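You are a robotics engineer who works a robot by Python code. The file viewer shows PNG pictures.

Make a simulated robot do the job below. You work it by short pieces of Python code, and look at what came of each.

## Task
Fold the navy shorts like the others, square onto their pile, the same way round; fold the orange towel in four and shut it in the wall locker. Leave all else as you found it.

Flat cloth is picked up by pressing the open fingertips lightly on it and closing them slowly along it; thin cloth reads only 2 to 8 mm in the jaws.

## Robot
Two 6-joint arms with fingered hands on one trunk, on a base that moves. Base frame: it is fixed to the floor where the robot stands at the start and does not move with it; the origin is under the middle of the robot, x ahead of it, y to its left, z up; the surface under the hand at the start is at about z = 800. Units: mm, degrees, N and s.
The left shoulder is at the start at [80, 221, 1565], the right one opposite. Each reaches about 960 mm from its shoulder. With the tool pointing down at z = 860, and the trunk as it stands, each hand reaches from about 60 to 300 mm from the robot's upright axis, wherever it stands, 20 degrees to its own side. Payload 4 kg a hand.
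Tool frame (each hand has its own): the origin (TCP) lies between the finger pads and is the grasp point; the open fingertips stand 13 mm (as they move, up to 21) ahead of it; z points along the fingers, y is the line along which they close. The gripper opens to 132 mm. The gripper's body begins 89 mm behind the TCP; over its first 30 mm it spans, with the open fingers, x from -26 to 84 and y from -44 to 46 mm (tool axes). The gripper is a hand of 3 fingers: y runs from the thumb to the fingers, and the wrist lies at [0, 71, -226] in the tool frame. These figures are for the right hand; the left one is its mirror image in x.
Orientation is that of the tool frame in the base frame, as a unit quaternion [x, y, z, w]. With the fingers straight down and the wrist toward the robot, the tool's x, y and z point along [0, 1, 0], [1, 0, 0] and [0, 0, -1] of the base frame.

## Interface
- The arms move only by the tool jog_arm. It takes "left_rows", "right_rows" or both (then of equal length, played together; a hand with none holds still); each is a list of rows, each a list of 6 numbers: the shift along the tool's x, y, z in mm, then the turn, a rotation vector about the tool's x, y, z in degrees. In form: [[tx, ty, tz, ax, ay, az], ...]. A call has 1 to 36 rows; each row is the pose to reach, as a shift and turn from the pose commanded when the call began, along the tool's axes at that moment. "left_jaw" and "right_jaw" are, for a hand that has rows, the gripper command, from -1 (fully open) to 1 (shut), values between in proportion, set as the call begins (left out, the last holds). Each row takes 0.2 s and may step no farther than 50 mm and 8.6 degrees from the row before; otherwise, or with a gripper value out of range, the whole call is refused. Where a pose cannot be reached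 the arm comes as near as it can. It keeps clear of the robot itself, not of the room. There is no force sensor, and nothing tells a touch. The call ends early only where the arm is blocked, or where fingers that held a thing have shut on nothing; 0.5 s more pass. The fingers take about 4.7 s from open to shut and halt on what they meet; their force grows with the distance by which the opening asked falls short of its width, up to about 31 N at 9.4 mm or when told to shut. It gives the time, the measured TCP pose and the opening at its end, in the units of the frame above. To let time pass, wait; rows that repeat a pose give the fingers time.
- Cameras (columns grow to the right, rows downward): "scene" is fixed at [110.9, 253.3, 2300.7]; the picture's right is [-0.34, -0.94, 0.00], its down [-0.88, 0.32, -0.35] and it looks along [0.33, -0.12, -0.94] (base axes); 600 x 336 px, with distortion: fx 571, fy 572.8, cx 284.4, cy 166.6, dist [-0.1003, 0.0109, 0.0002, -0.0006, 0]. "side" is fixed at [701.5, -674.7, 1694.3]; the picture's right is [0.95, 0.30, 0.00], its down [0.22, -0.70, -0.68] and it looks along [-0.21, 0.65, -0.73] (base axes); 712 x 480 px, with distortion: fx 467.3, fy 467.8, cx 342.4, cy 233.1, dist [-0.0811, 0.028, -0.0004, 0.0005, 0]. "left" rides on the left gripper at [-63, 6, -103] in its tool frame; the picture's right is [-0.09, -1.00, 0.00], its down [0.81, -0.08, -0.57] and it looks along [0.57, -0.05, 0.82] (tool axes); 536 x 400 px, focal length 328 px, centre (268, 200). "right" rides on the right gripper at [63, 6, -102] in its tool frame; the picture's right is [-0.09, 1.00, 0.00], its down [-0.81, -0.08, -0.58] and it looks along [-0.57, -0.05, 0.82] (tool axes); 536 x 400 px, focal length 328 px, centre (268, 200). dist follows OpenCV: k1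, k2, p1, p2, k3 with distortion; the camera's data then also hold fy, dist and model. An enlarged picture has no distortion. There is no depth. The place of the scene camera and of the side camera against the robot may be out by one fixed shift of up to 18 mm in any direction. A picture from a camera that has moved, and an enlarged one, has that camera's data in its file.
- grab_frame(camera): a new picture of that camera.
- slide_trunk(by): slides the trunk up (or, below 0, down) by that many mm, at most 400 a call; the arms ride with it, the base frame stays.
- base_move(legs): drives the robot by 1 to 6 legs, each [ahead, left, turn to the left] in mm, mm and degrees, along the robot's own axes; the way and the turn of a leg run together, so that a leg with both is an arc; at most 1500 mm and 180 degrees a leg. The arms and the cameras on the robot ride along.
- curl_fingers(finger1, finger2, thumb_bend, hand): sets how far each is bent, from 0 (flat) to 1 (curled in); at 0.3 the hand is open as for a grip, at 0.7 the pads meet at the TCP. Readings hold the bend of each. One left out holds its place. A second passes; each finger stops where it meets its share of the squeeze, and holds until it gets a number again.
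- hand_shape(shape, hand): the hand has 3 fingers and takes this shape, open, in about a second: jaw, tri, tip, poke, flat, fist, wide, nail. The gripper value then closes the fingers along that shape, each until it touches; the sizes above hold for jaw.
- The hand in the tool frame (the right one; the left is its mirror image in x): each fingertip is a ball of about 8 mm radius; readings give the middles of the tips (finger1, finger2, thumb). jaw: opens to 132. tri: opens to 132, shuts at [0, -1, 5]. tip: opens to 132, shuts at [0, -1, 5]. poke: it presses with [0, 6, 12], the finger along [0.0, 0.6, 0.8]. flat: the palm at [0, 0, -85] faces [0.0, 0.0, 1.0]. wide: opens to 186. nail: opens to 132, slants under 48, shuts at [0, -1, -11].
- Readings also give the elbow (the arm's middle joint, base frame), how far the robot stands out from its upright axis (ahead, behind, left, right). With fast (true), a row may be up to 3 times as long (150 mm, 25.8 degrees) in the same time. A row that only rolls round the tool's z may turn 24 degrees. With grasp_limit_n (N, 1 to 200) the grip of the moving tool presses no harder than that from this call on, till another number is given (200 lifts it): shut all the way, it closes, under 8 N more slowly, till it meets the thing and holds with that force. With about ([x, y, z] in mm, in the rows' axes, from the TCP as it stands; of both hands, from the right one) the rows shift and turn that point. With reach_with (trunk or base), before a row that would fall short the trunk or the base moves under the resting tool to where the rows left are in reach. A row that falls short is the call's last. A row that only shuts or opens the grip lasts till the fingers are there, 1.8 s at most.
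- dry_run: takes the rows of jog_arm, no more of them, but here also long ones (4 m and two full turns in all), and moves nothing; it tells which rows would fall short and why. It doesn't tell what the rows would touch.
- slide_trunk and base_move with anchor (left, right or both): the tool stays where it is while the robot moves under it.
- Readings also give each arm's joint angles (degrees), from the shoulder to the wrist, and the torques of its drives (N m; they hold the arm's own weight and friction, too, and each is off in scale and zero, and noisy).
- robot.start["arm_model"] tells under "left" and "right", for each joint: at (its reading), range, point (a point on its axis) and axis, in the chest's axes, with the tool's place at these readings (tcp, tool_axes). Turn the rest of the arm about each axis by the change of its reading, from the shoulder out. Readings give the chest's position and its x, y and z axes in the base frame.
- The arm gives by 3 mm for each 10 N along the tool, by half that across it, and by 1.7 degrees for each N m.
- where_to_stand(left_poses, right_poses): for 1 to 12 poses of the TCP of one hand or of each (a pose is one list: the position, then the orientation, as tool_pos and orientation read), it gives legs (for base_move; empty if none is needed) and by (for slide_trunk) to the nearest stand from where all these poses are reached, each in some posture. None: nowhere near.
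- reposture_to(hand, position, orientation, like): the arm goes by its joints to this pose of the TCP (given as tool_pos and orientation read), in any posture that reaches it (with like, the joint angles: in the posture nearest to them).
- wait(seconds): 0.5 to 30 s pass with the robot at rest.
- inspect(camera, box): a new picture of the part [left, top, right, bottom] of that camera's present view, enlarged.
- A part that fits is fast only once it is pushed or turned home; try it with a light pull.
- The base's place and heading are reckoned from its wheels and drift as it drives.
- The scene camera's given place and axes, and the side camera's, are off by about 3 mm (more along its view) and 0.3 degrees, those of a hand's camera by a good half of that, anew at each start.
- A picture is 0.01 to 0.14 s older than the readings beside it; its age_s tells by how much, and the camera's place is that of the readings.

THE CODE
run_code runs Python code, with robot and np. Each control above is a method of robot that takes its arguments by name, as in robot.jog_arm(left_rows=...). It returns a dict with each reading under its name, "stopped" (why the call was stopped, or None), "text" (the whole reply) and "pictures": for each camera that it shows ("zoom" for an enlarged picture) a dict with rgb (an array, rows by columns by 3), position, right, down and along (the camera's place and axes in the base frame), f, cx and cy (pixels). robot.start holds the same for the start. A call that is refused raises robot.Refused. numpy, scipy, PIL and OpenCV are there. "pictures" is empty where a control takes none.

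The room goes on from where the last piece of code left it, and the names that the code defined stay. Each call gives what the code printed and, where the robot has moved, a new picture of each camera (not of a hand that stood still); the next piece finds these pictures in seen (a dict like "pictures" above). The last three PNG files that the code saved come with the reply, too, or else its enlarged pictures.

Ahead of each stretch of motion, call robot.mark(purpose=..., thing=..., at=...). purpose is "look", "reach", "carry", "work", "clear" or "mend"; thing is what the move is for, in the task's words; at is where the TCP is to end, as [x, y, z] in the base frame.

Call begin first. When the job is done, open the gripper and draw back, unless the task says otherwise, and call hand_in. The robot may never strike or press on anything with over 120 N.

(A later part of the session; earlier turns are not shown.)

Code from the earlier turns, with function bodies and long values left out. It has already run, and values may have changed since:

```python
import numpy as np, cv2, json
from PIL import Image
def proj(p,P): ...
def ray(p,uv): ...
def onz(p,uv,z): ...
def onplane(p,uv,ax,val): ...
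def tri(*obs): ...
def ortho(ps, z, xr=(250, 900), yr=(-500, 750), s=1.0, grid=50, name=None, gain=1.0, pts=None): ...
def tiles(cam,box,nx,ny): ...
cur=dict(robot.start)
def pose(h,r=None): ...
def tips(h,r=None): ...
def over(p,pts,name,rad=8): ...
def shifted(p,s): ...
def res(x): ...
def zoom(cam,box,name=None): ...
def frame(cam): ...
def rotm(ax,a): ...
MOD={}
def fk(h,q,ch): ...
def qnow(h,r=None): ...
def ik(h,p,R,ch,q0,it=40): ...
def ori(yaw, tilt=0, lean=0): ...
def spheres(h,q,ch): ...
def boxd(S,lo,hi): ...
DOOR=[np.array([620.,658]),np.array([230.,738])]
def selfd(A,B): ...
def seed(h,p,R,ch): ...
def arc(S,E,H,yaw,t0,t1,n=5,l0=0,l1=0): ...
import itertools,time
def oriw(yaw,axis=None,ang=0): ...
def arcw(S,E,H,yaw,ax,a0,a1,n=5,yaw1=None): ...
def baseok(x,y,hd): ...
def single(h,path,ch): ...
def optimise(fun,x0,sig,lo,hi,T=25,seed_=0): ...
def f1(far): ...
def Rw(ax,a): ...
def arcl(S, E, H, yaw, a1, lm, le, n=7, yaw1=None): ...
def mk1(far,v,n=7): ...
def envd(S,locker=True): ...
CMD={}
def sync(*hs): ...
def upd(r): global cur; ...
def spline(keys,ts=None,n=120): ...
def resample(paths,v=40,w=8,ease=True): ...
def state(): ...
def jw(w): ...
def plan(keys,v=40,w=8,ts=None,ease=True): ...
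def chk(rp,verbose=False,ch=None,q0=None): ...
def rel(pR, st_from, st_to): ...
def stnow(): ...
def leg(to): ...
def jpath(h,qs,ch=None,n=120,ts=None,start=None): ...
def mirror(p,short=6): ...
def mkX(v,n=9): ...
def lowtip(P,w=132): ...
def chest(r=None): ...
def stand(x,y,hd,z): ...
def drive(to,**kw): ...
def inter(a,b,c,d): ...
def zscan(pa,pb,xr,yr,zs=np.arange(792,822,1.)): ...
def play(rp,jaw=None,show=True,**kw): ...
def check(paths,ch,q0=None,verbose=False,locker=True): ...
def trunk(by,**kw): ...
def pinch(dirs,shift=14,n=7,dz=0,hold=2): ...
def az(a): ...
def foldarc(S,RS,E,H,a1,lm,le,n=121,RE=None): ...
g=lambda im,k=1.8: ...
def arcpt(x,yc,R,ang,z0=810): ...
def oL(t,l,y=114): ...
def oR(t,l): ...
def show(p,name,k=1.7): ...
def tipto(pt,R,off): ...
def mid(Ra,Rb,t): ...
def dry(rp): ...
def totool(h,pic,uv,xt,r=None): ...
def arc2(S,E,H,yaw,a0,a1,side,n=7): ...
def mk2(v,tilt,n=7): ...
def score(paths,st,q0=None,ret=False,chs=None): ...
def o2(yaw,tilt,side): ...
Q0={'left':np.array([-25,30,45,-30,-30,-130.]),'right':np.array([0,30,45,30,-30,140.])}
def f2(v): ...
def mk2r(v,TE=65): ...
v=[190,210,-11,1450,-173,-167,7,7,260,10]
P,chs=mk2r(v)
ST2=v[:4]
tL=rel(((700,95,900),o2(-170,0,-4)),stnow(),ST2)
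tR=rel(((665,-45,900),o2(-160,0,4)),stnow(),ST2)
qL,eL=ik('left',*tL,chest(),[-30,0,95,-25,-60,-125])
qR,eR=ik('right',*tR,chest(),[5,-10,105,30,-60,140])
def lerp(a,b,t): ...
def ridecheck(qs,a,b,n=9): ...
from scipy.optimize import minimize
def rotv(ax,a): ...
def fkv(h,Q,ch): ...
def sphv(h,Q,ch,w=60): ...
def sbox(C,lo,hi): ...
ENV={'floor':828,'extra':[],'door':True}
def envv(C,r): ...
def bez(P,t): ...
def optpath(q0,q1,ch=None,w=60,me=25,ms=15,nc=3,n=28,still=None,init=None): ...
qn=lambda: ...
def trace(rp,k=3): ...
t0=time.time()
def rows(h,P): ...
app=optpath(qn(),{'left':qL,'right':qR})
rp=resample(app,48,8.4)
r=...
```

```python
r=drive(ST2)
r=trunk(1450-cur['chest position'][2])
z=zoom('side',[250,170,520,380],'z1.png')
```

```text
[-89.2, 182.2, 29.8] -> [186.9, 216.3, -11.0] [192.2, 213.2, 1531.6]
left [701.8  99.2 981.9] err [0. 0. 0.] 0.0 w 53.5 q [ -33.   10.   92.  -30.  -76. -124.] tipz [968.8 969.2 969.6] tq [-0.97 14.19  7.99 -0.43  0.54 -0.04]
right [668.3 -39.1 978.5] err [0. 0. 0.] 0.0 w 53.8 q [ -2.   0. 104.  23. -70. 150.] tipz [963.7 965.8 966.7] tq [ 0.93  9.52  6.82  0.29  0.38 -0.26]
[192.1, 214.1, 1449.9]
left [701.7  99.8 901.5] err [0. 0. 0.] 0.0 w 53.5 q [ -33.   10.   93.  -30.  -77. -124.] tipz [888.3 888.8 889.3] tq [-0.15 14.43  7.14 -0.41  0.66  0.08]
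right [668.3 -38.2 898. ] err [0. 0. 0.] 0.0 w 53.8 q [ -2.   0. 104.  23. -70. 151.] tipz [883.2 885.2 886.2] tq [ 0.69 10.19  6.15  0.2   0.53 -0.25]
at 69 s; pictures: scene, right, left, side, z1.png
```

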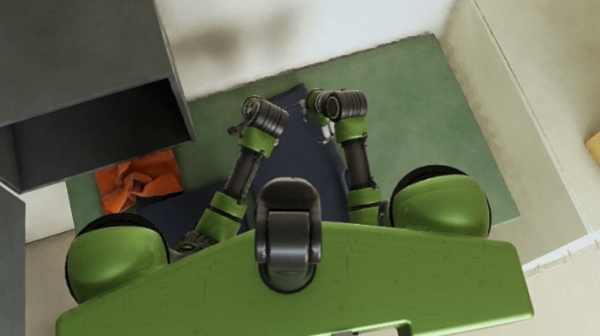

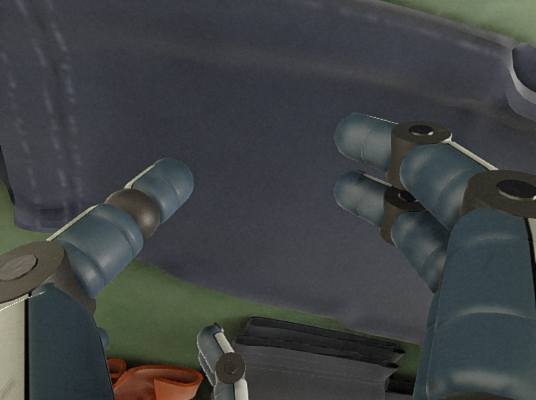

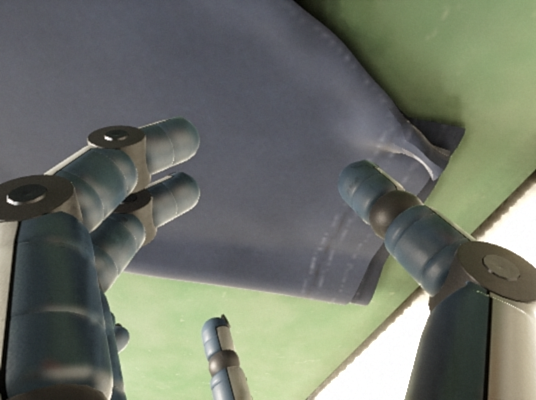

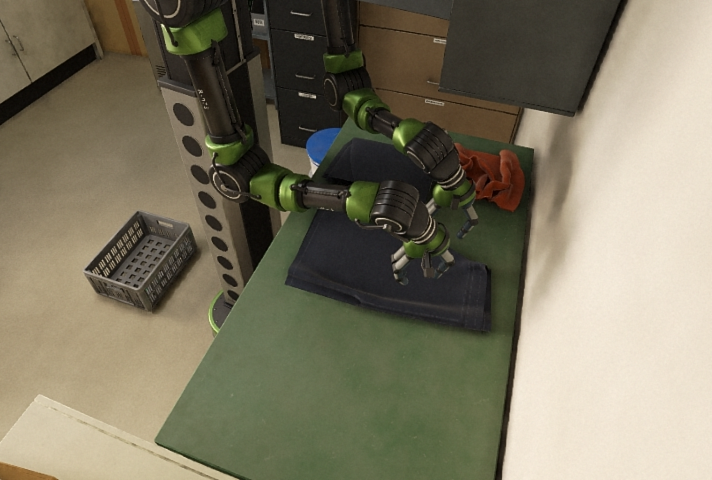

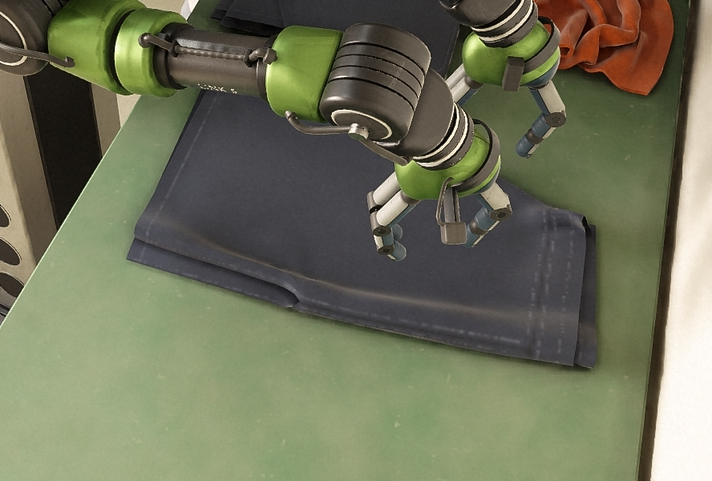

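```python
R7=dict(seen)
a=zoom('side',[385,195,505,295]);over(a,np.vstack([tips('left'),tips('right')]),'z1.png',9)
b=zoom('side',[440,245,520,345]);c=zoom('left',[340,80,500,200])
o=[ortho(p,810,(720,900),(-120,160),s=2.6,grid=20,gain=1.4) for p in (R7['left'],b)]
Image.fromarray(np.hstack(o)).save('z2.png');show(c,'z3.png',1.3)
```

```text
[665.7 105.1 896.3] [287.5 170.5]
[669.1  81.8 896.8] [286.1 204.8]
[737.5 105.9 897.3] [434.3 200.6]
[640.1 -60.6 891.2] [163.6 421.4]
[632.3 -38.5 893.2] [157.6 377.2]
[702.2 -26.1 894.2] [315.  392.3]
at 69 s; pictures: z1.png, z2.png, z3.png
```

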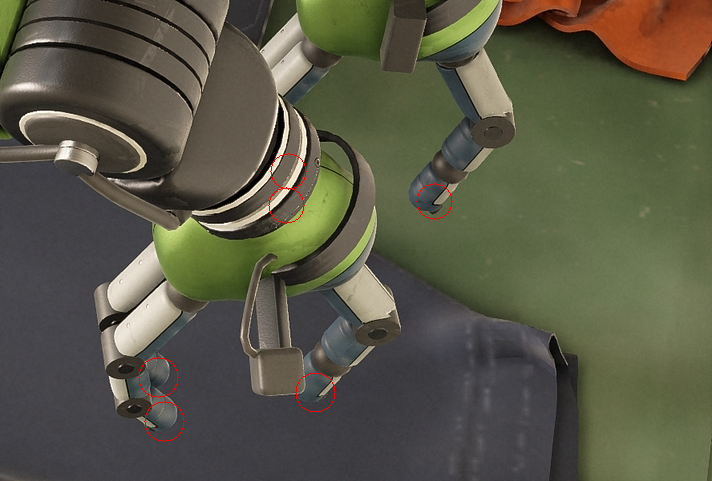

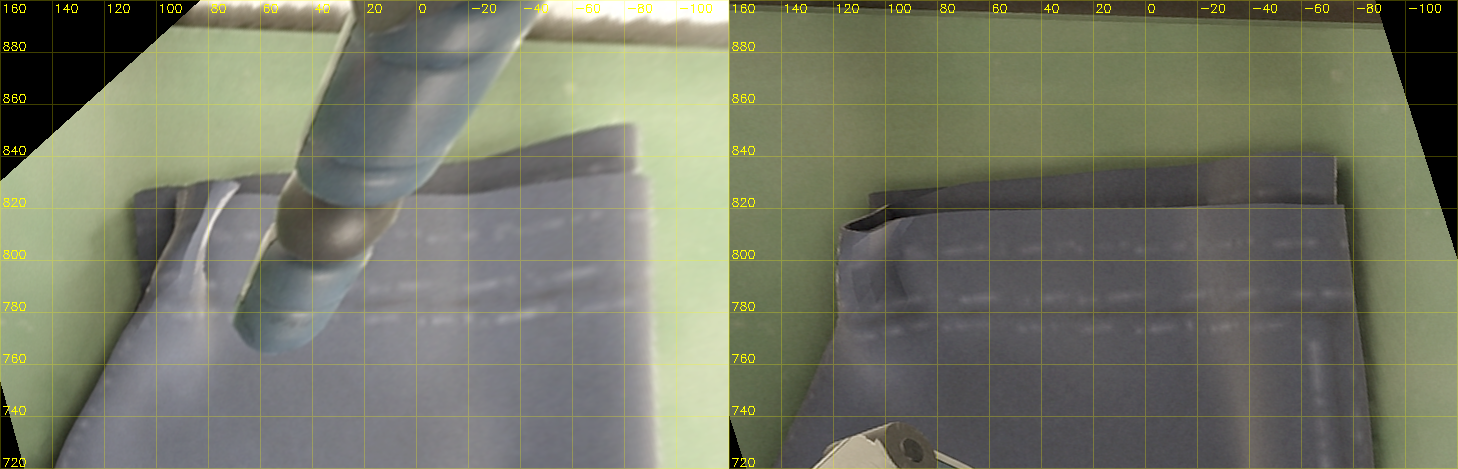

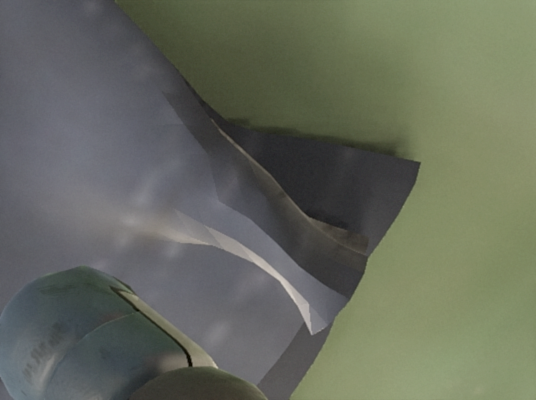

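```python
sync()
RL2=o2(-175,-4,-6);RR2=o2(-169,-4,6);offT=np.array([0,-28.5,4.])
pL=tipto((839,70,807.5),RL2,offT)[0];pR=tipto((849.5,-44,807.5),RR2,offT)[0];print(pL,pR)
K={'left':[(pL+[-25,6,62],RL2),(pL+[0,0,28],RL2),(pL+[0,0,8],RL2)],'right':[(pR+[-30,2,62],RR2),(pR+[0,0,28],RR2),(pR+[0,0,8],RR2)]}
rp=plan(K,v=22,ts=[0,.55,.85,1])
for h,p in (('left',pL),('right',pR)):rp[h]+=[(p+[0,0,4],K[h][0][1]),(p,K[h][0][1])]
r=chk(rp)
if r and dry(rp):
    robot.mark(purpose='reach',thing='navy shorts',at=pL.round().tolist())
    r=play(rp,jaw={'left':jw(40),'right':jw(40)});print(tips('left').round(1),tips('right').round(1))
    show(zoom('side',[430,235,530,345]),'z1.png')
```

```text
[810.97322058  67.94778246 813.70790131] [821.82961989 -49.82637998 812.8528834 ]
rows 13 {'err': 0.2, 'jm': 12, 'elbow': 47, 'sd': 47, 'ed': (27, 'wall')}
dry ok
left [811.4  68.  816.9] err [0.4 0.1 3.2] 0.2 w 40.0 q [ -26.   31.   48.  -25.  -51. -125.] tipz [805.5 807.3 803. ] tq [-0.66 16.23  4.17  0.15  0.35  0.14]
right [822.3 -50.2 816.9] err [ 0.5 -0.4  4. ] 0.5 w 40.9 q [ -4.  29.  51.  21. -47. 155.] tipz [806.  806.5 803.4] tq [ 0.91 14.38  2.7  -0.3   0.58 -0.43]
[[782.9  76.7 813.5]
 [783.7  52.9 815.3]
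 [839.   69.9 811. ]] [[795.  -66.8 814. ]
 [792.2 -42.5 814.5]
 [849.3 -44.6 811.4]]
at 72 s; pictures: scene, right, left, side, z1.png
```

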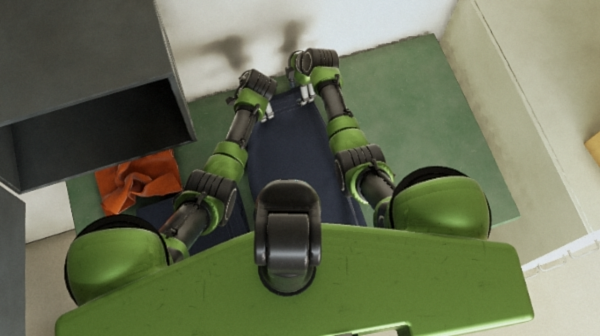

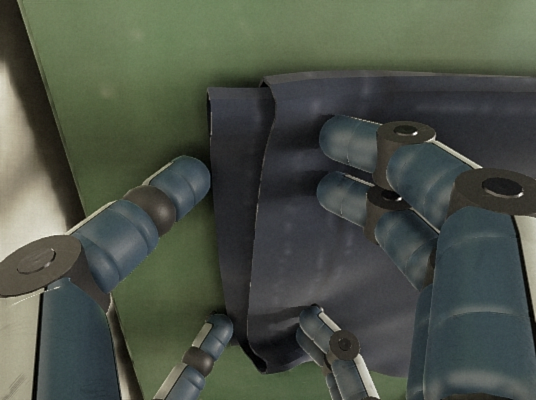

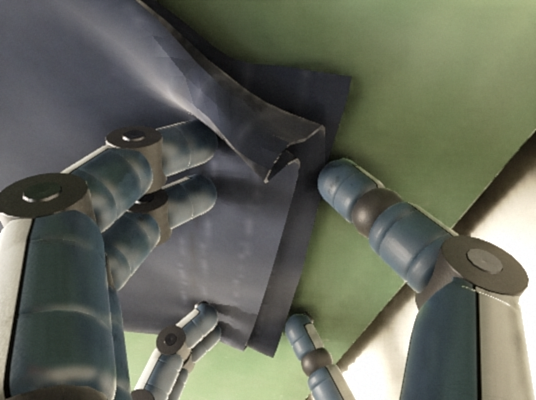

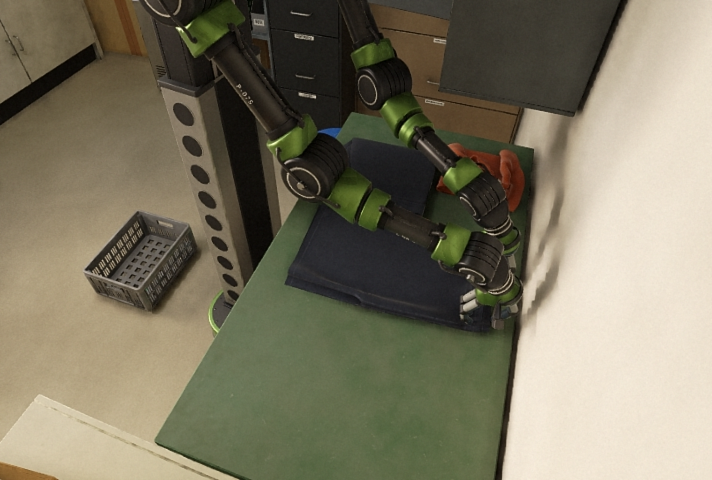

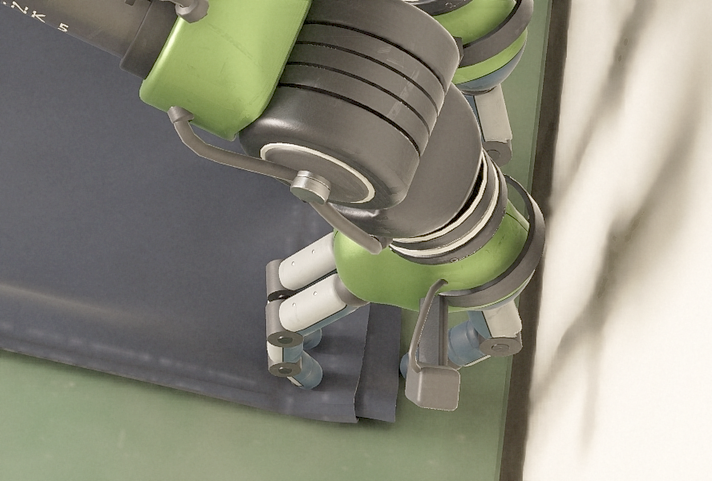

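```python
r=pinch({'left':az(-175),'right':az(-169)},15,7,dz=0.3,hold=3)
print(cur['left_fingertips'],cur['right_fingertips']);R8=dict(seen)
```

```text
left [796.4  65.1 817.3] err [ 0.4 -1.5  3.3] 0.3 w 10.6 q [ -27.   29.   52.  -25.  -53. -125.] tipz [805.5 805.8 807.2] tq [ 1.76 14.03  3.74 -0.63  0.13 -0.25]
right [807.5 -52.5 816.6] err [0.4 0.2 3.4] 0.2 w 7.7 q [ -3.  26.  56.  21. -49. 155.] tipz [806.1 804.8 807. ] tq [ 1.73 13.59  3.77 -0.48  0.53 -0.57]
[[-11.9, 7.7, 3.2], [12.7, 9.6, 5.6], [0.0, -9.2, 1.4]] [[11.8, 15.0, 1.9], [-11.8, 12.4, 5.8], [-0.3, -2.1, 1.5]]
at 75 s; pictures: scene, right, left, side
```

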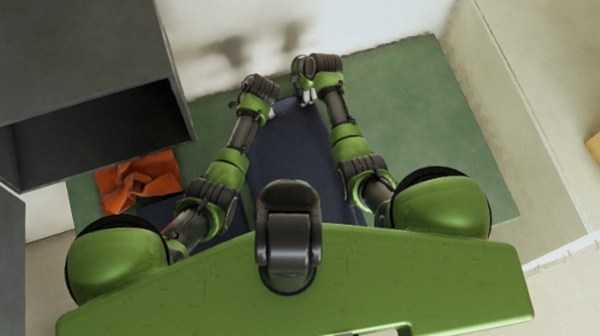

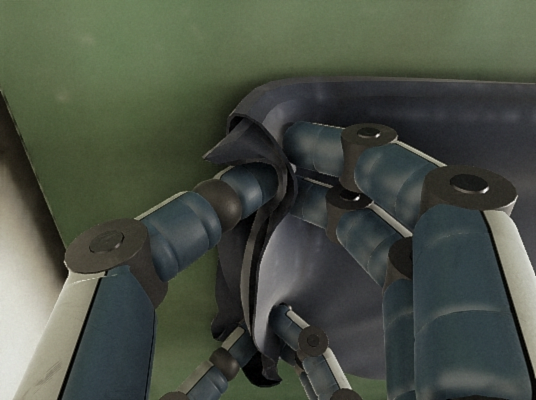

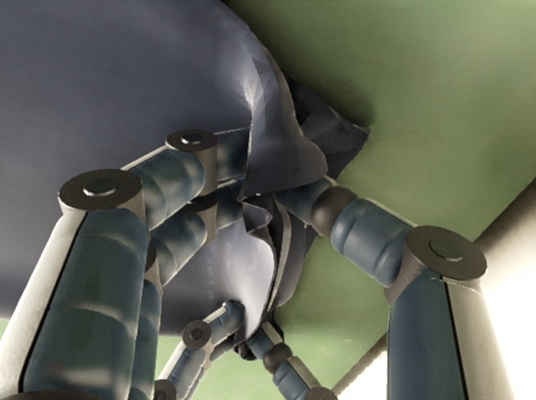

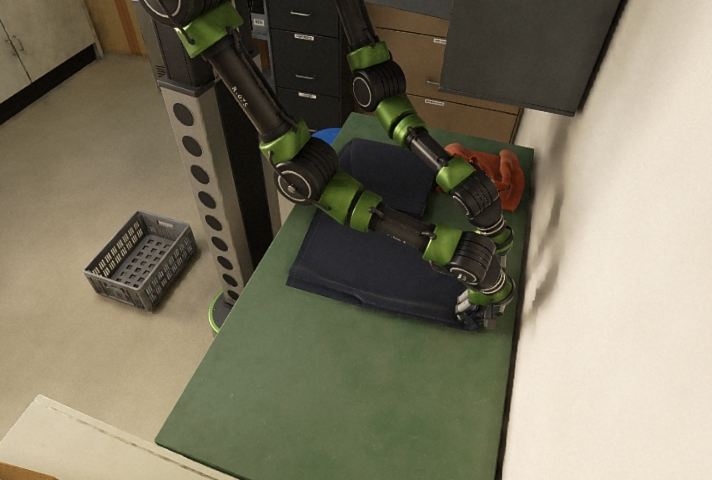

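```python
sync()
pl,Rl=CMD['left'];pr,Rr=CMD['right']
K={'left':[(pl+[-12,-1,25],o2(-175,-2,-6)),(pl+[-52,-4,80],o2(-175,4,-6)),(pl+[-108,-8,133],o2(-175,10,-6))],
   'right':[(pr+[-12,-1,25],o2(-169,-2,6)),(pr+[-54,-4,80],o2(-169,4,6)),(pr+[-112,-8,133],o2(-169,10,6))]}
rp=plan(K,v=28,ts=[0,.2,.6,1]);r=chk(rp)
if r and dry(rp):
    robot.mark(purpose='work',thing='navy shorts',at=[319,39,838])
    r=play(rp);show(zoom('side',[270,180,520,360]),'z1.png')
```

```text
rows 8 {'err': 0.1, 'jm': 15, 'elbow': 57, 'sd': 46, 'ed': (49, 'wall')}
dry ok
left [688.   57.8 946.3] err [-0.4  0.7 -4. ] 0.4 w 9.9 q [ -41.    9.   99.  -37.  -75. -122.] tipz [932.6 933.8 939.3] tq [ 0.82 12.41  7.4  -0.97  0.27 -0.24]
right [694.5 -61.4 945.7] err [-1.  -0.9 -3.9] 0.1 w 7.0 q [  2.  -0. 110.  24. -64. 156.] tipz [931.7 930.5 936.6] tq [ 2.4  10.01  6.87 -0.23  0.71 -0.47]
at 77 s; pictures: scene, right, left, side, z1.png
```

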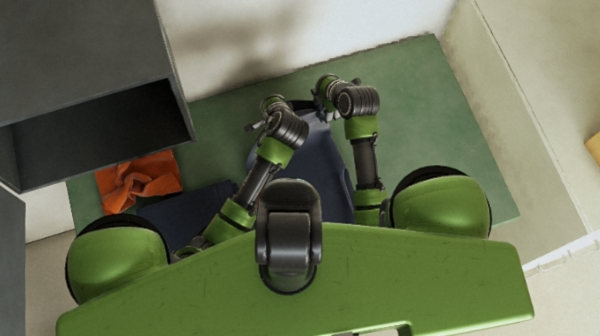

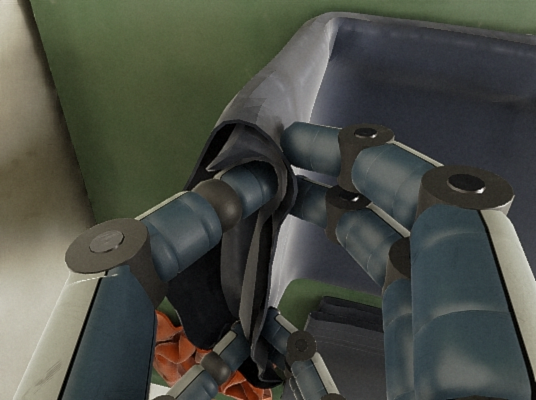

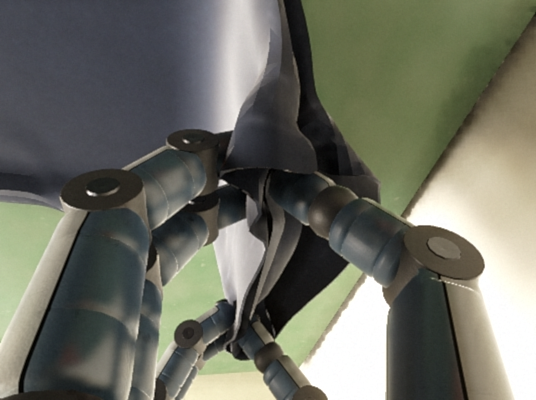

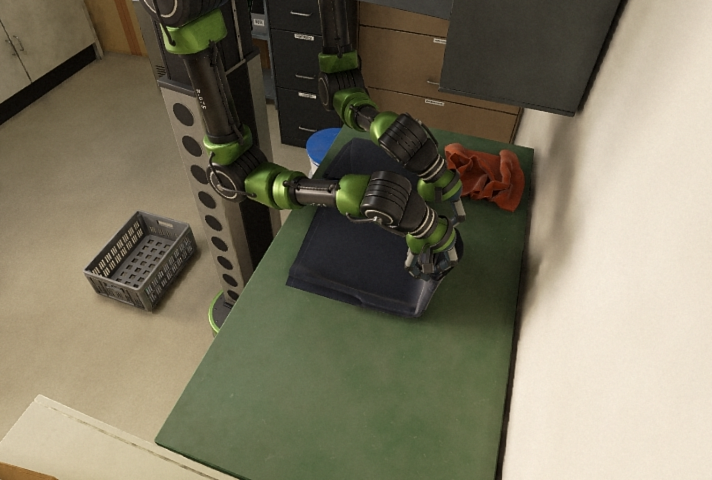

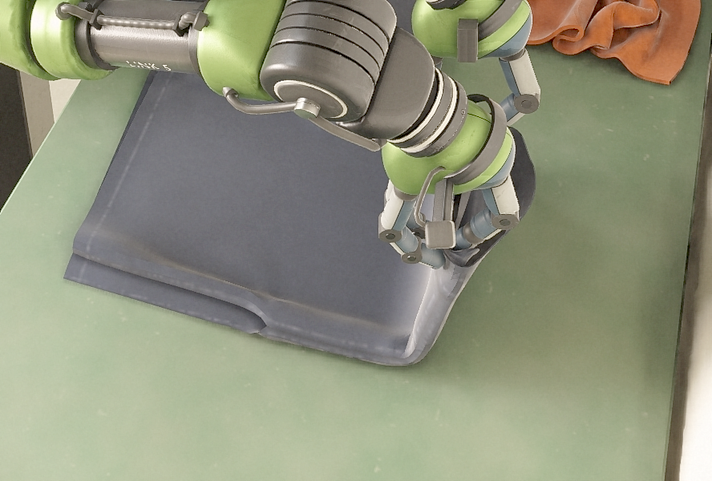

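```python
s=stnow()
r=drive([s[0]-255,s[1]-10,s[2]])
z=zoom('side',[240,170,480,340],'z1.png');show(z,'z1.png');ortho([z],808,xr=(260,700),yr=(-180,300),s=1.6,name='o1.png',gain=1.6);
```

```text
[-248.4, -58.5, 0.0] -> [-68.8, 205.8, -11.0] [-64.1, 203.3, 1450.1]
left [432.   47.4 945.5] err [0. 0. 0.] 0.0 w 9.9 q [ -41.    9.   99.  -37.  -75. -122.] tipz [931.8 933.  938.4] tq [-0.2  12.09  8.48 -0.98  0.08 -0.33]
right [438.9 -71.8 945.1] err [0. 0. 0.] 0.0 w 7.0 q [  2.  -0. 110.  24. -64. 156.] tipz [931.2 929.9 936. ] tq [ 1.93  9.84  6.85 -0.3   0.7  -0.47]
at 80 s; pictures: scene, right, left, side, z1.png, o1.png
```

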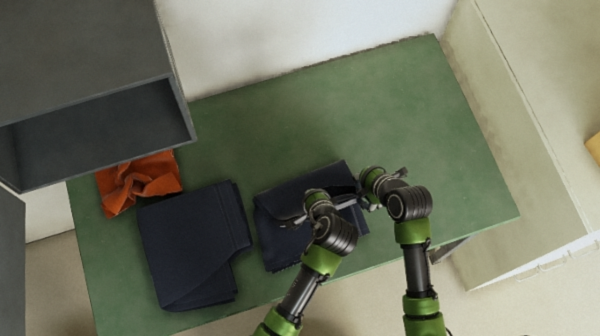

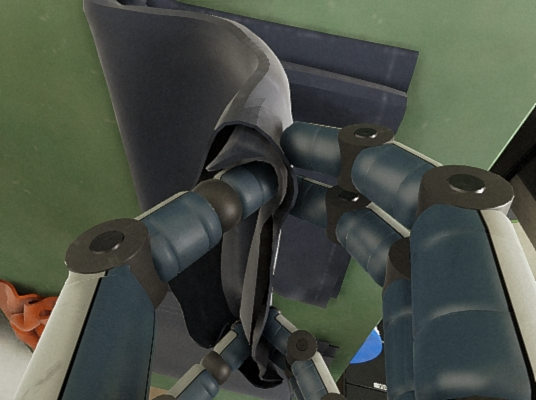

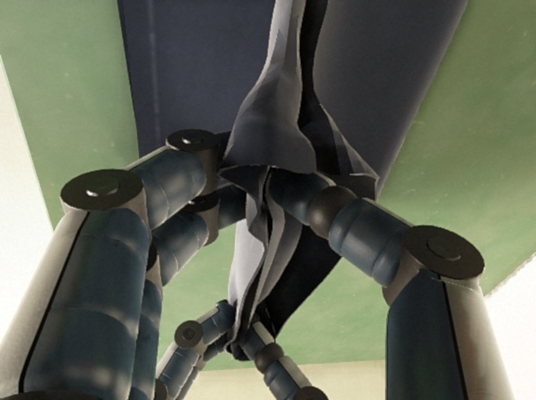

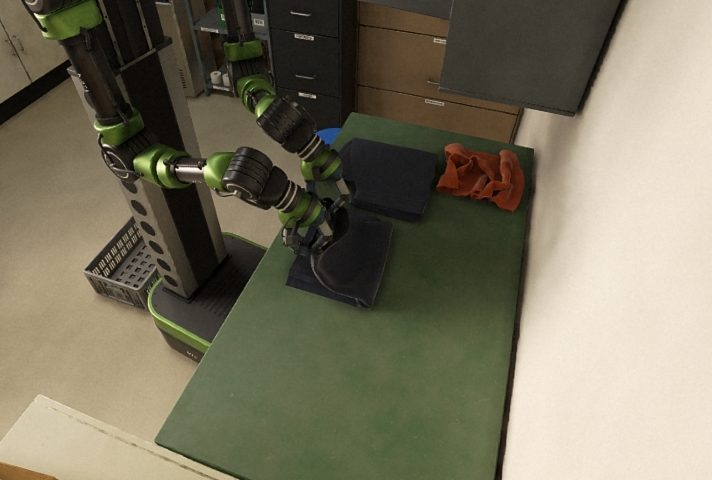

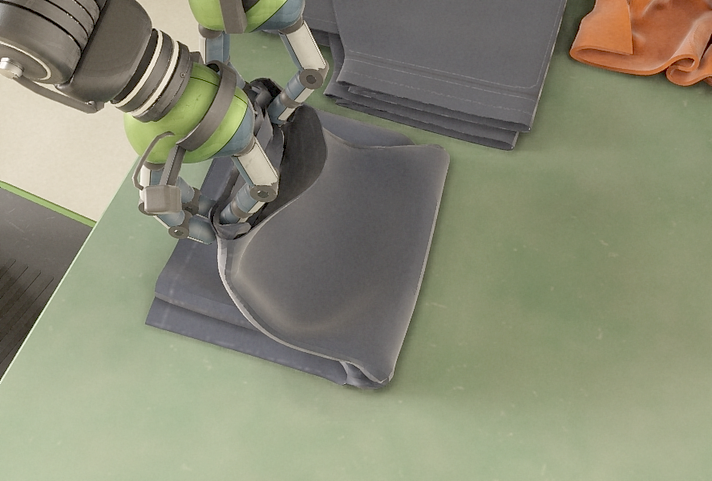

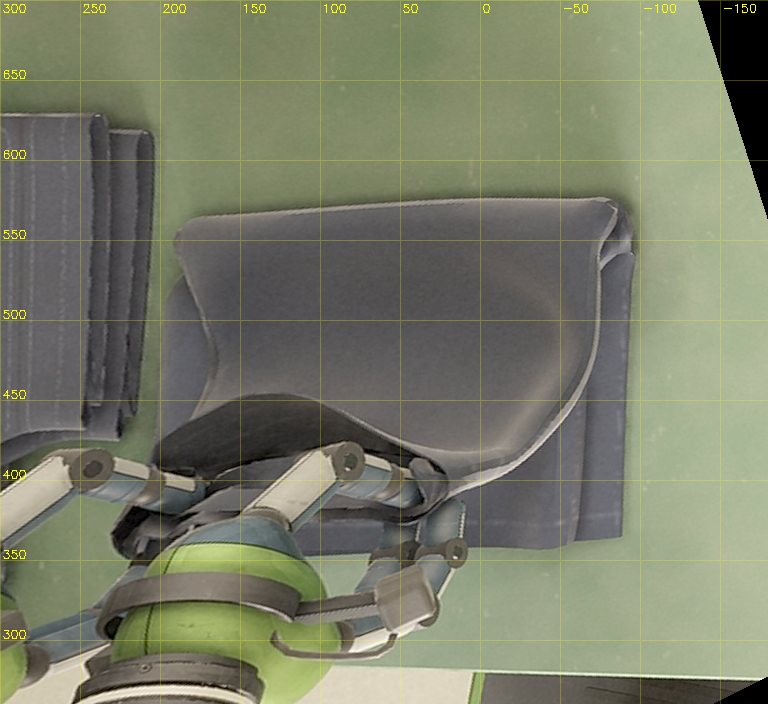

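```python
K={'left':[((392,45,905),o2(-175,28,-6)),((352,42,865),o2(-175,47,-6)),((324,40,839),o2(-175,60,-6))],
   'right':[((396,-74,905),o2(-169,28,6)),((354,-77,865),o2(-170,47,6)),((325,-79,839),o2(-171,60,6))]}
rp=plan(K,v=25,w=6,ts=[0,.36,.73,1]);r=chk(rp,True)
if r and dry(rp):
    r=play(rp);z=zoom('side',[220,170,460,340]);show(z,'z1.png');zs=zoom('scene',[220,140,400,310])
    Image.fromarray(np.hstack([ortho([p],815,xr=(250,650),yr=(-160,260),s=1.6,gain=1.6) for p in (z,zs)])).save('o1.png')
```

```text
0 l [426.  47. 939.] [ -42.    8.   99.  -41.  -73. -120.] 0.0 208 table | 0 r [432. -72. 939.] [  2.  -3. 111.  26. -60. 153.] 0.0 207 table | self 48
1 l [413.  46. 926.] [ -46.    4.   99.  -48.  -70. -113.] 0.0 192 table | 1 r [418. -73. 926.] [  4.  -9. 112.  31. -52. 147.] 0.0 191 table | self 48
2 l [400.  46. 914.] [ -50.    2.   97.  -57.  -68. -105.] 0.0 174 table | 2 r [405. -73. 913.] [  5. -14. 112.  39. -44. 137.] 0.1 175 table | self 48
3 l [388.  45. 901.] [-54.  -0.  95. -66. -67. -96.] 0.0 156 table | 3 r [392. -74. 901.] [  7. -18. 111.  52. -38. 123.] 0.2 157 table | self 48
4 l [376.  44. 889.] [-58.  -2.  91. -75. -68. -87.] 0.0 138 table | 4 r [379. -75. 889.] [ 10. -22. 108.  69. -34. 104.] 0.0 138 table | self 48
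5 l [364.  43. 877.] [-62.  -2.  86. -83. -71. -79.] 0.0 118 table | 5 r [366. -76. 877.] [ 12. -24. 105.  89. -34.  83.] 0.0 118 table | self 48
6 l [352.  42. 865.] [-65.  -1.  80. -90. -75. -71.] 0.0 98 table | 6 r [353. -77. 865.] [ 15. -26. 100. 106. -39.  65.] 0.0 98 table | self 48
7 l [339.  41. 853.] [-69.   0.  72. -96. -80. -64.] 0.0 82 table | 7 r [340. -78. 853.] [ 19. -26.  94. 118. -47.  51.] 0.0 81 table | self 46
8 l [328.  40. 843.] [ -72.    2.   64. -101.  -85.  -58.] 0.0 70 table | 8 r [329. -79. 843.] [ 22. -26.  88. 124. -55.  43.] 0.1 70 table | self 43
9 l [324.  40. 839.] [ -73.    3.   60. -102.  -87.  -55.] 0.0 67 table | 9 r [325. -79. 839.] [ 23. -25.  85. 126. -59.  41.] 0.0 67 table | self 42
rows 10 {'err': 0.2, 'jm': 19, 'elbow': 60, 'sd': 42, 'ed': (67, 'table')}
right hand would fall short: row 8, 9, 10 (row 8: the arm would meet the robot's body; short by 17.0 mm and 5.0 degrees; the last pose is in reach with the trunk moved by 50.0 mm; with reach_with the robot looks for a place from which the rows are in reach)
left fingertips at the last pose, as now bent (base frame): [[323.0, 51.0, 829.0], [323.0, 27.0, 831.0], [328.0, 41.0, 846.0]]
right fingertips at the last pose, as now bent (base frame): [[321.0, -93.0, 826.0], [321.0, -68.0, 826.0], [327.0, -78.0, 840.0]]
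at 80 s; pictures: scene, side
```

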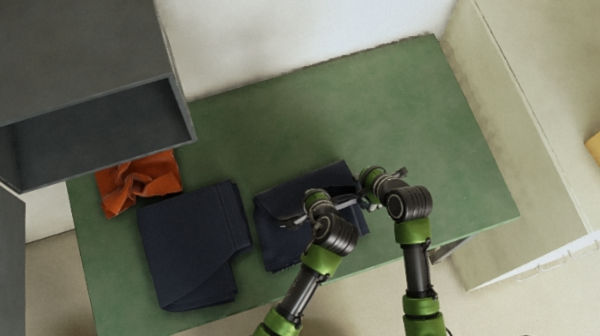

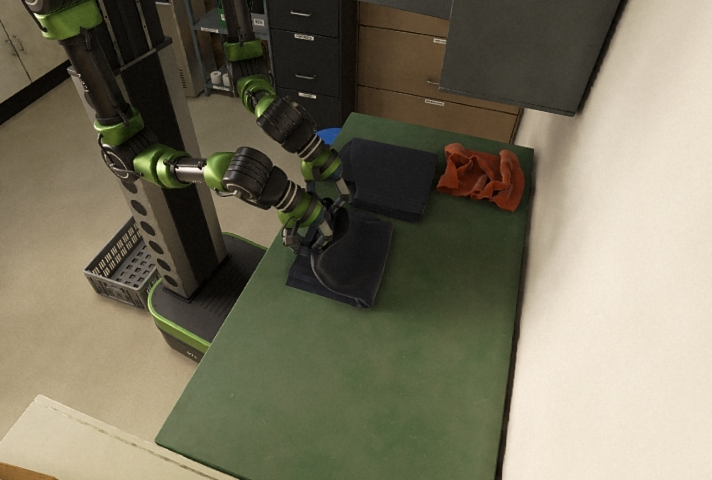

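```python
for te,sr,yr in [(60,12,-171),(50,12,-171),(45,6,-171),(45,12,-171),(55,16,-171),(50,12,-165),(40,10,-171)]:
    K={'left':[((392,45,905),o2(-175,10+(te-10)*.36,-6)),((352,42,865),o2(-175,10+(te-10)*.74,-6)),((320,40,838),o2(-175,te,-6)),((297,40,866),o2(-175,te,-6))],
       'right':[((396,-74,905),o2(-169,10+(te-10)*.36,6+(sr-6)*.4)),((354,-77,865),o2(-170,10+(te-10)*.74,6+(sr-6)*.8)),((321,-79,838),o2(yr,te,sr)),((298,-79,866),o2(yr,te,sr))]}
    rp=plan(K,v=25,w=6);r=check(rp,chest(),qn());print(te,sr,yr,[q['right'].round().tolist()[:3] for q in r['Q'][-4::3]]);dry(rp)
```

```text
60 12 -171 [[27.0, -23.0, 87.0], [36.0, -28.0, 92.0]]
right hand would fall short: row 7, 8, 9, 10, 11, 12 (row 7: the arm would meet the robot's body; short by 7.0 mm and 2.0 degrees; the last pose is in reach with the trunk moved by 50.0 mm; with reach_with the robot looks for a place from which the rows are in reach)
left fingertips at the last pose, as now bent (base frame): [[296.0, 51.0, 856.0], [296.0, 27.0, 858.0], [301.0, 41.0, 873.0]]
right fingertips at the last pose, as now bent (base frame): [[295.0, -92.0, 853.0], [293.0, -68.0, 853.0], [300.0, -78.0, 867.0]]
50 12 -171 [[24.0, -25.0, 95.0], [32.0, -29.0, 100.0]]
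right hand would fall short: row 6, 7, 8, 9, 10 (row 6: the arm would meet the robot's body; short by 8.0 mm and 2.0 degrees; the last pose is in reach with the trunk moved by 100.0 mm; with reach_with the robot looks for a place from which the rows are in reach)
left fingertips at the last pose, as now bent (base frame): [[294.0, 51.0, 857.0], [294.0, 27.0, 858.0], [302.0, 41.0, 872.0]]
right fingertips at the last pose, as now bent (base frame): [[293.0, -92.0, 853.0], [291.0, -68.0, 854.0], [300.0, -78.0, 867.0]]
45 6 -171 [[17.0, -27.0, 100.0], [24.0, -32.0, 105.0]]
right hand would fall short: row 7, 8, 9, 10 (row 7: the arm would meet the robot's body; short by 13.0 mm and 3.0 degrees; the last pose is in reach with the trunk moved by 100.0 mm; with reach_with the robot looks for a place from which the rows are in reach)
left fingertips at the last pose, as now bent (base frame): [[293.0, 51.0, 857.0], [294.0, 27.0, 858.0], [302.0, 41.0, 872.0]]
right fingertips at the last pose, as now bent (base frame): [[291.0, -93.0, 855.0], [291.0, -68.0, 854.0], [300.0, -78.0, 866.0]]
45 12 -171 [[23.0, -25.0, 98.0], [30.0, -30.0, 103.0]]
right hand would fall short: row 6, 7, 8, 9, 10 (row 6: the arm would meet the robot's body; short by 6.0 mm and 1.0 degrees; the last pose is in reach with the trunk moved by 100.0 mm; with reach_with the robot looks for a place from which the rows are in reach)
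left fingertips at the last pose, as now bent (base frame): [[293.0, 51.0, 857.0], [294.0, 27.0, 858.0], [302.0, 41.0, 872.0]]
right fingertips at the last pose, as now bent (base frame): [[292.0, -92.0, 854.0], [290.0, -68.0, 855.0], [300.0, -78.0, 866.0]]
55 16 -171 [[28.0, -23.0, 90.0], [37.0, -27.0, 94.0]]
right hand would fall short: row 10, 11 (row 10: the arm would meet the robot's body; short by 16.0 mm and 0.0 degrees; the last pose is in reach with the trunk moved by 50.0 mm; with reach_with the robot looks for a place from which the rows are in reach)
left fingertips at the last pose, as now bent (base frame): [[295.0, 51.0, 856.0], [295.0, 27.0, 858.0], [301.0, 41.0, 873.0]]
right fingertips at the last pose, as now bent (base frame): [[295.0, -92.0, 852.0], [291.0, -68.0, 854.0], [300.0, -78.0, 867.0]]
50 12 -165 [[25.0, -24.0, 95.0], [34.0, -29.0, 99.0]]
right hand would fall short: row 6, 7, 8, 9, 10 (row 6: the arm would meet the robot's body; short by 11.0 mm and 3.0 degrees; the last pose is in reach with the trunk moved by 100.0 mm; with reach_with the robot looks for a place from which the rows are in reach)
left fingertips at the last pose, as now bent (base frame): [[294.0, 51.0, 857.0], [294.0, 27.0, 858.0], [302.0, 41.0, 872.0]]
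right fingertips at the last pose, as now bent (base frame): [[294.0, -93.0, 854.0], [291.0, -69.0, 853.0], [300.0, -78.0, 867.0]]
40 10 -171 [[20.0, -25.0, 101.0], [26.0, -31.0, 107.0]]
right hand would fall short: row 7, 8, 9, 10 (row 7: the arm would meet the robot's body; short by 17.0 mm and 3.0 degrees; the last pose is in reach with the trunk moved by 100.0 mm; with reach_with the robot looks for a place from which the rows are in reach)
left fingertips at the last pose, as now bent (base frame): [[293.0, 51.0, 857.0], [293.0, 27.0, 858.0], [303.0, 41.0, 871.0]]
right fingertips at the last pose, as now bent (base frame): [[291.0, -92.0, 855.0], [289.0, -68.0, 855.0], [300.0, -78.0, 866.0]]
at 80 s; pictures: scene, side
```

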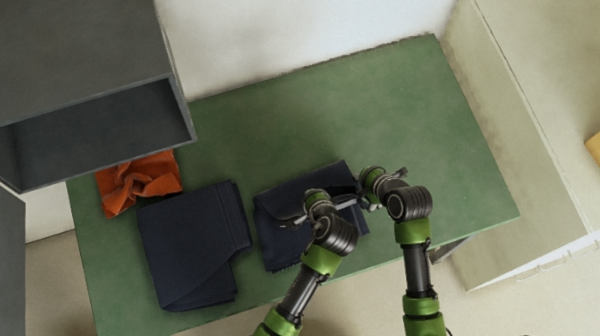

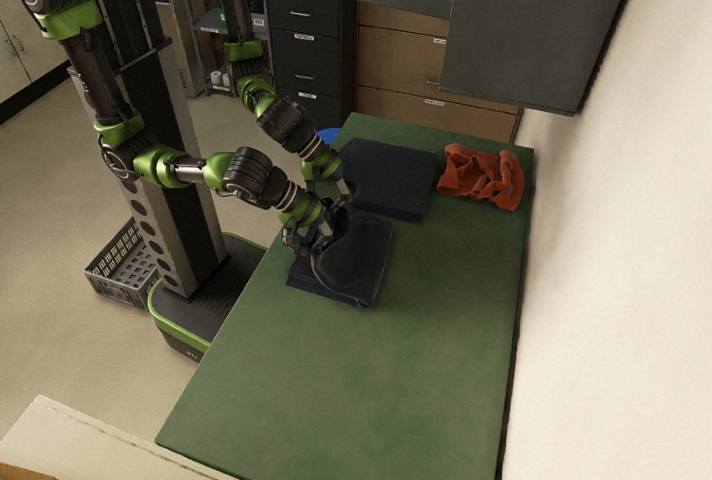

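```python
r=trunk(40,anchor='both')
def land(te,sr,end=(324,839)):
    return {'left':[((392,45,905),o2(-175,10+(te-10)*.36,-6)),((352,42,865),o2(-175,10+(te-10)*.74,-6)),((end[0],40,end[1]),o2(-175,te,-6))],
       'right':[((396,-74,905),o2(-169,10+(te-10)*.36,6+(sr-6)*.4)),((354,-77,865),o2(-170,10+(te-10)*.74,6+(sr-6)*.8)),((end[0]+1,-79,end[1]),o2(-171,te,sr))]}
good=None
for te,sr in [(60,8),(60,12),(55,14),(55,17)]:
    K=land(te,sr);K2={h:k+[(np.array(k[-1][0])+[-24,0,26],k[-1][1])] for h,k in K.items()}
    rp=plan(K2,v=25,w=6);print(te,sr);chk(rp)
    if dry(rp):good=(te,sr);break
if good:
    rp=plan(land(*good),v=25,w=6,ts=[0,.36,.73,1])
    r=play(rp);z=zoom('side',[220,170,460,340]);show(z,'z1.png');zs=zoom('scene',[220,140,400,310])
    Image.fromarray(np.hstack([ortho([p],815,xr=(250,650),yr=(-160,260),s=1.6,gain=1.6) for p in (z,zs)])).save('o1.png')
```

```text
[-65.1, 203.5, 1488.8]
left [431.5  47.2 945.1] err [0. 0. 0.] 0.0 w 9.9 q [ -41.    9.   93.  -39.  -70. -118.] tipz [931.4 932.6 938. ] tq [ 0.68 12.67  8.24 -0.81  0.46 -0.16]
right [438.4 -71.3 944.9] err [0. 0. 0.] 0.0 w 7.0 q [  2.  -1. 105.  25. -58. 153.] tipz [931.  929.7 935.8] tq [ 1.88  9.73  7.09  0.01  0.62 -0.44]
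60 8
rows 12 {'err': 0.2, 'jm': 22, 'elbow': 45, 'sd': 37, 'ed': (70, 'table')}
right hand would fall short: row 12 (row 12: the arm would meet the robot's body; short by 10.0 mm and 0.0 degrees; the last pose is in reach with the trunk moved by 50.0 mm; with reach_with the robot looks for a place from which the rows are in reach)
left fingertips at the last pose, as now bent (base frame): [[299.0, 51.0, 856.0], [300.0, 27.0, 857.0], [304.0, 41.0, 873.0]]
right fingertips at the last pose, as now bent (base frame): [[298.0, -93.0, 852.0], [297.0, -69.0, 852.0], [304.0, -79.0, 866.0]]
60 12
rows 12 {'err': 0.3, 'jm': 22, 'elbow': 45, 'sd': 41, 'ed': (69, 'table')}
dry ok
left [324.3  40.1 839.9] err [0.3 0.1 0.9] 0.4 w 9.4 q [ -72.   10.   44. -103.  -90.  -45.] tipz [822.2 823.8 838.5] tq [ 7.300e-01  1.174e+01  4.780e+00 -6.900e-01 -8.700e-01  1.000e-02]
right [324.8 -78.5 839.6] err [-0.2  0.5  0.6] 0.3 w 6.8 q [ 28. -19.  72. 122. -69.  42.] tipz [819.3 817.6 832.7] tq [ 1.94  3.09  4.68  0.64 -0.52 -0.44]
at 84 s; pictures: scene, right, left, side, z1.png, o1.png
```

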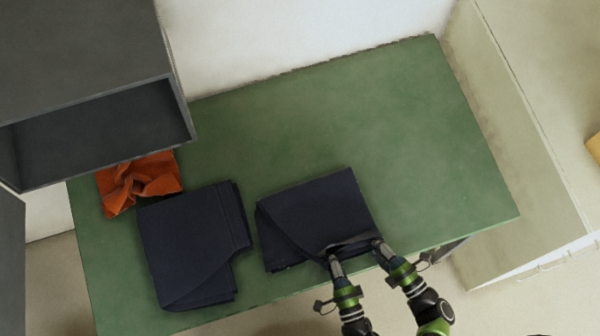

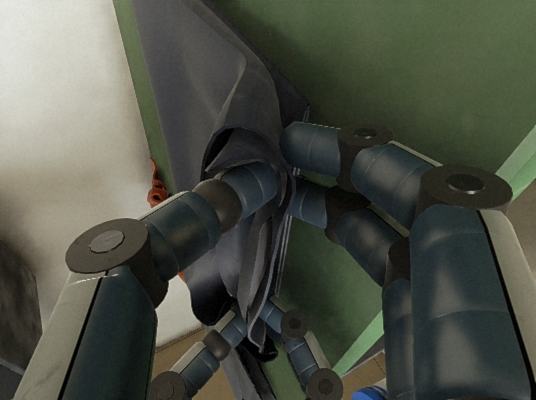

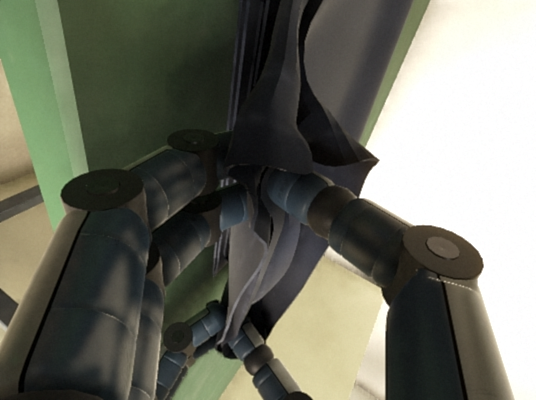

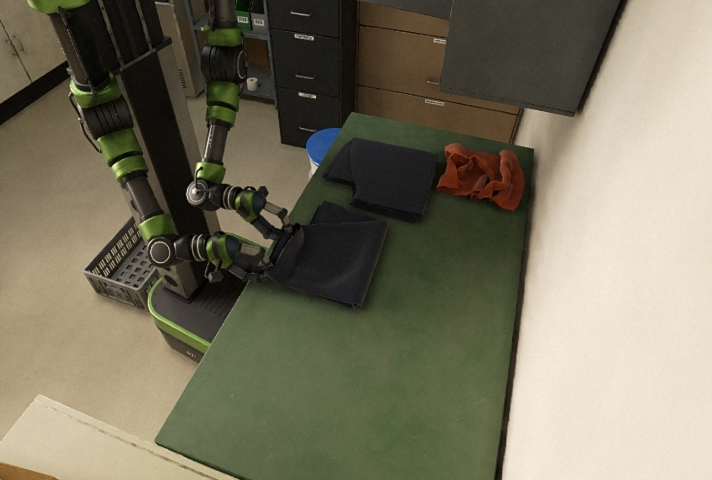

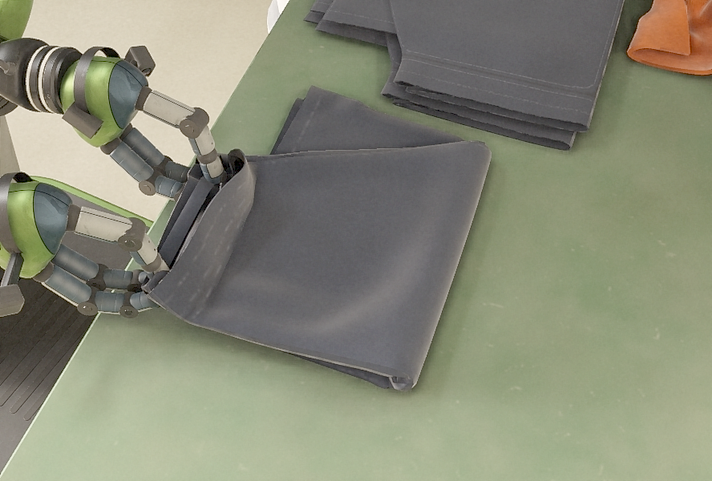

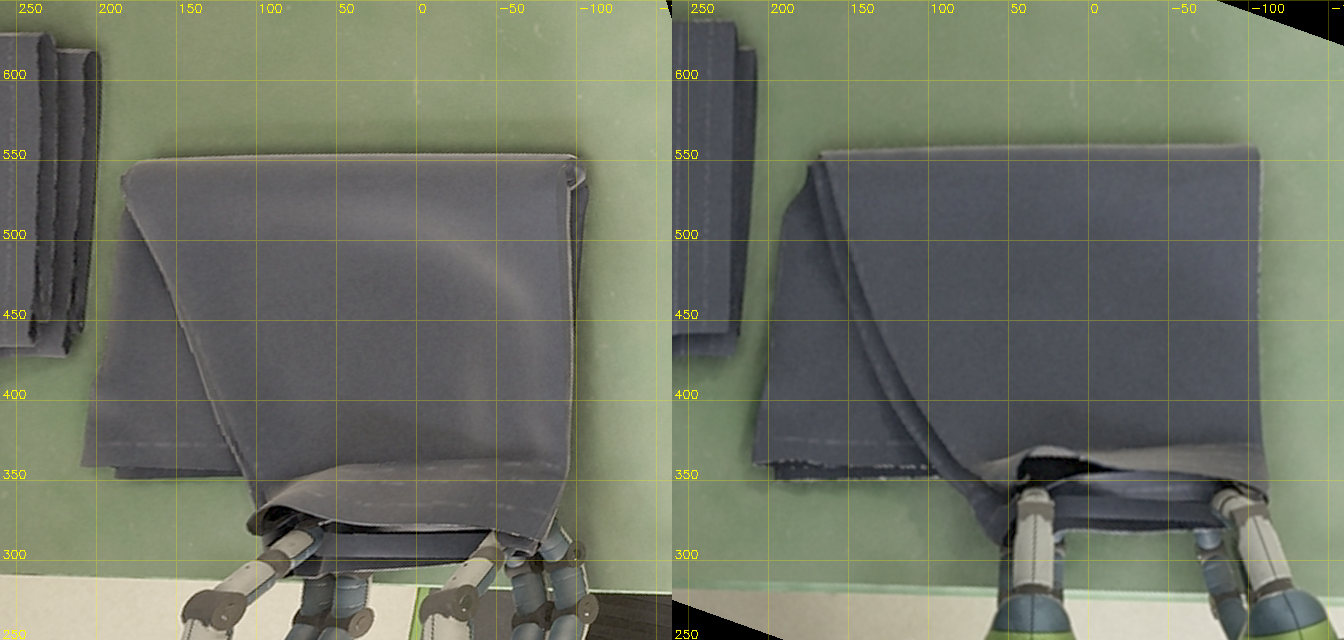

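```python
robot.mark(purpose='clear',thing='navy shorts',at=[298,40,858])
rp={h:[(CMD[h][0]+np.array(d,float),CMD[h][1]) for d in [(-1,0,0),(-2,0,1),(-3,0,2),(-6,0,4),(-12,0,7),(-20,0,11),(-27,0,15)]] for h in CMD}
if dry(rp):
    r=play(rp,jaw={'left':jw(34),'right':jw(34)});z=zoom('side',[220,170,460,340]);show(z,'z1.png');zs=zoom('scene',[220,140,400,310])
    Image.fromarray(np.hstack([ortho([p],815,xr=(250,650),yr=(-160,260),s=1.6,gain=1.6) for p in (z,zs)])).save('o1.png')
```

```text
dry ok
left [296.8  40.4 854.4] err [-0.2  0.4  0.4] 0.4 w 35.5 q [ -77.    7.   51. -100.  -92.  -50.] tipz [820.4 823.1 865.4] tq [ 0.02 11.18  5.4  -0.85 -0.5   0.02]
right [297.8 -79.2 854.4] err [-0.2 -0.2  0.4] 0.3 w 34.0 q [ 35. -23.  78. 116. -73.  47.] tipz [822.3 821.9 866.5] tq [ 0.96  0.89  4.43  0.63 -0.69 -0.31]
at 86 s; pictures: scene, right, left, side, z1.png, o1.png
```

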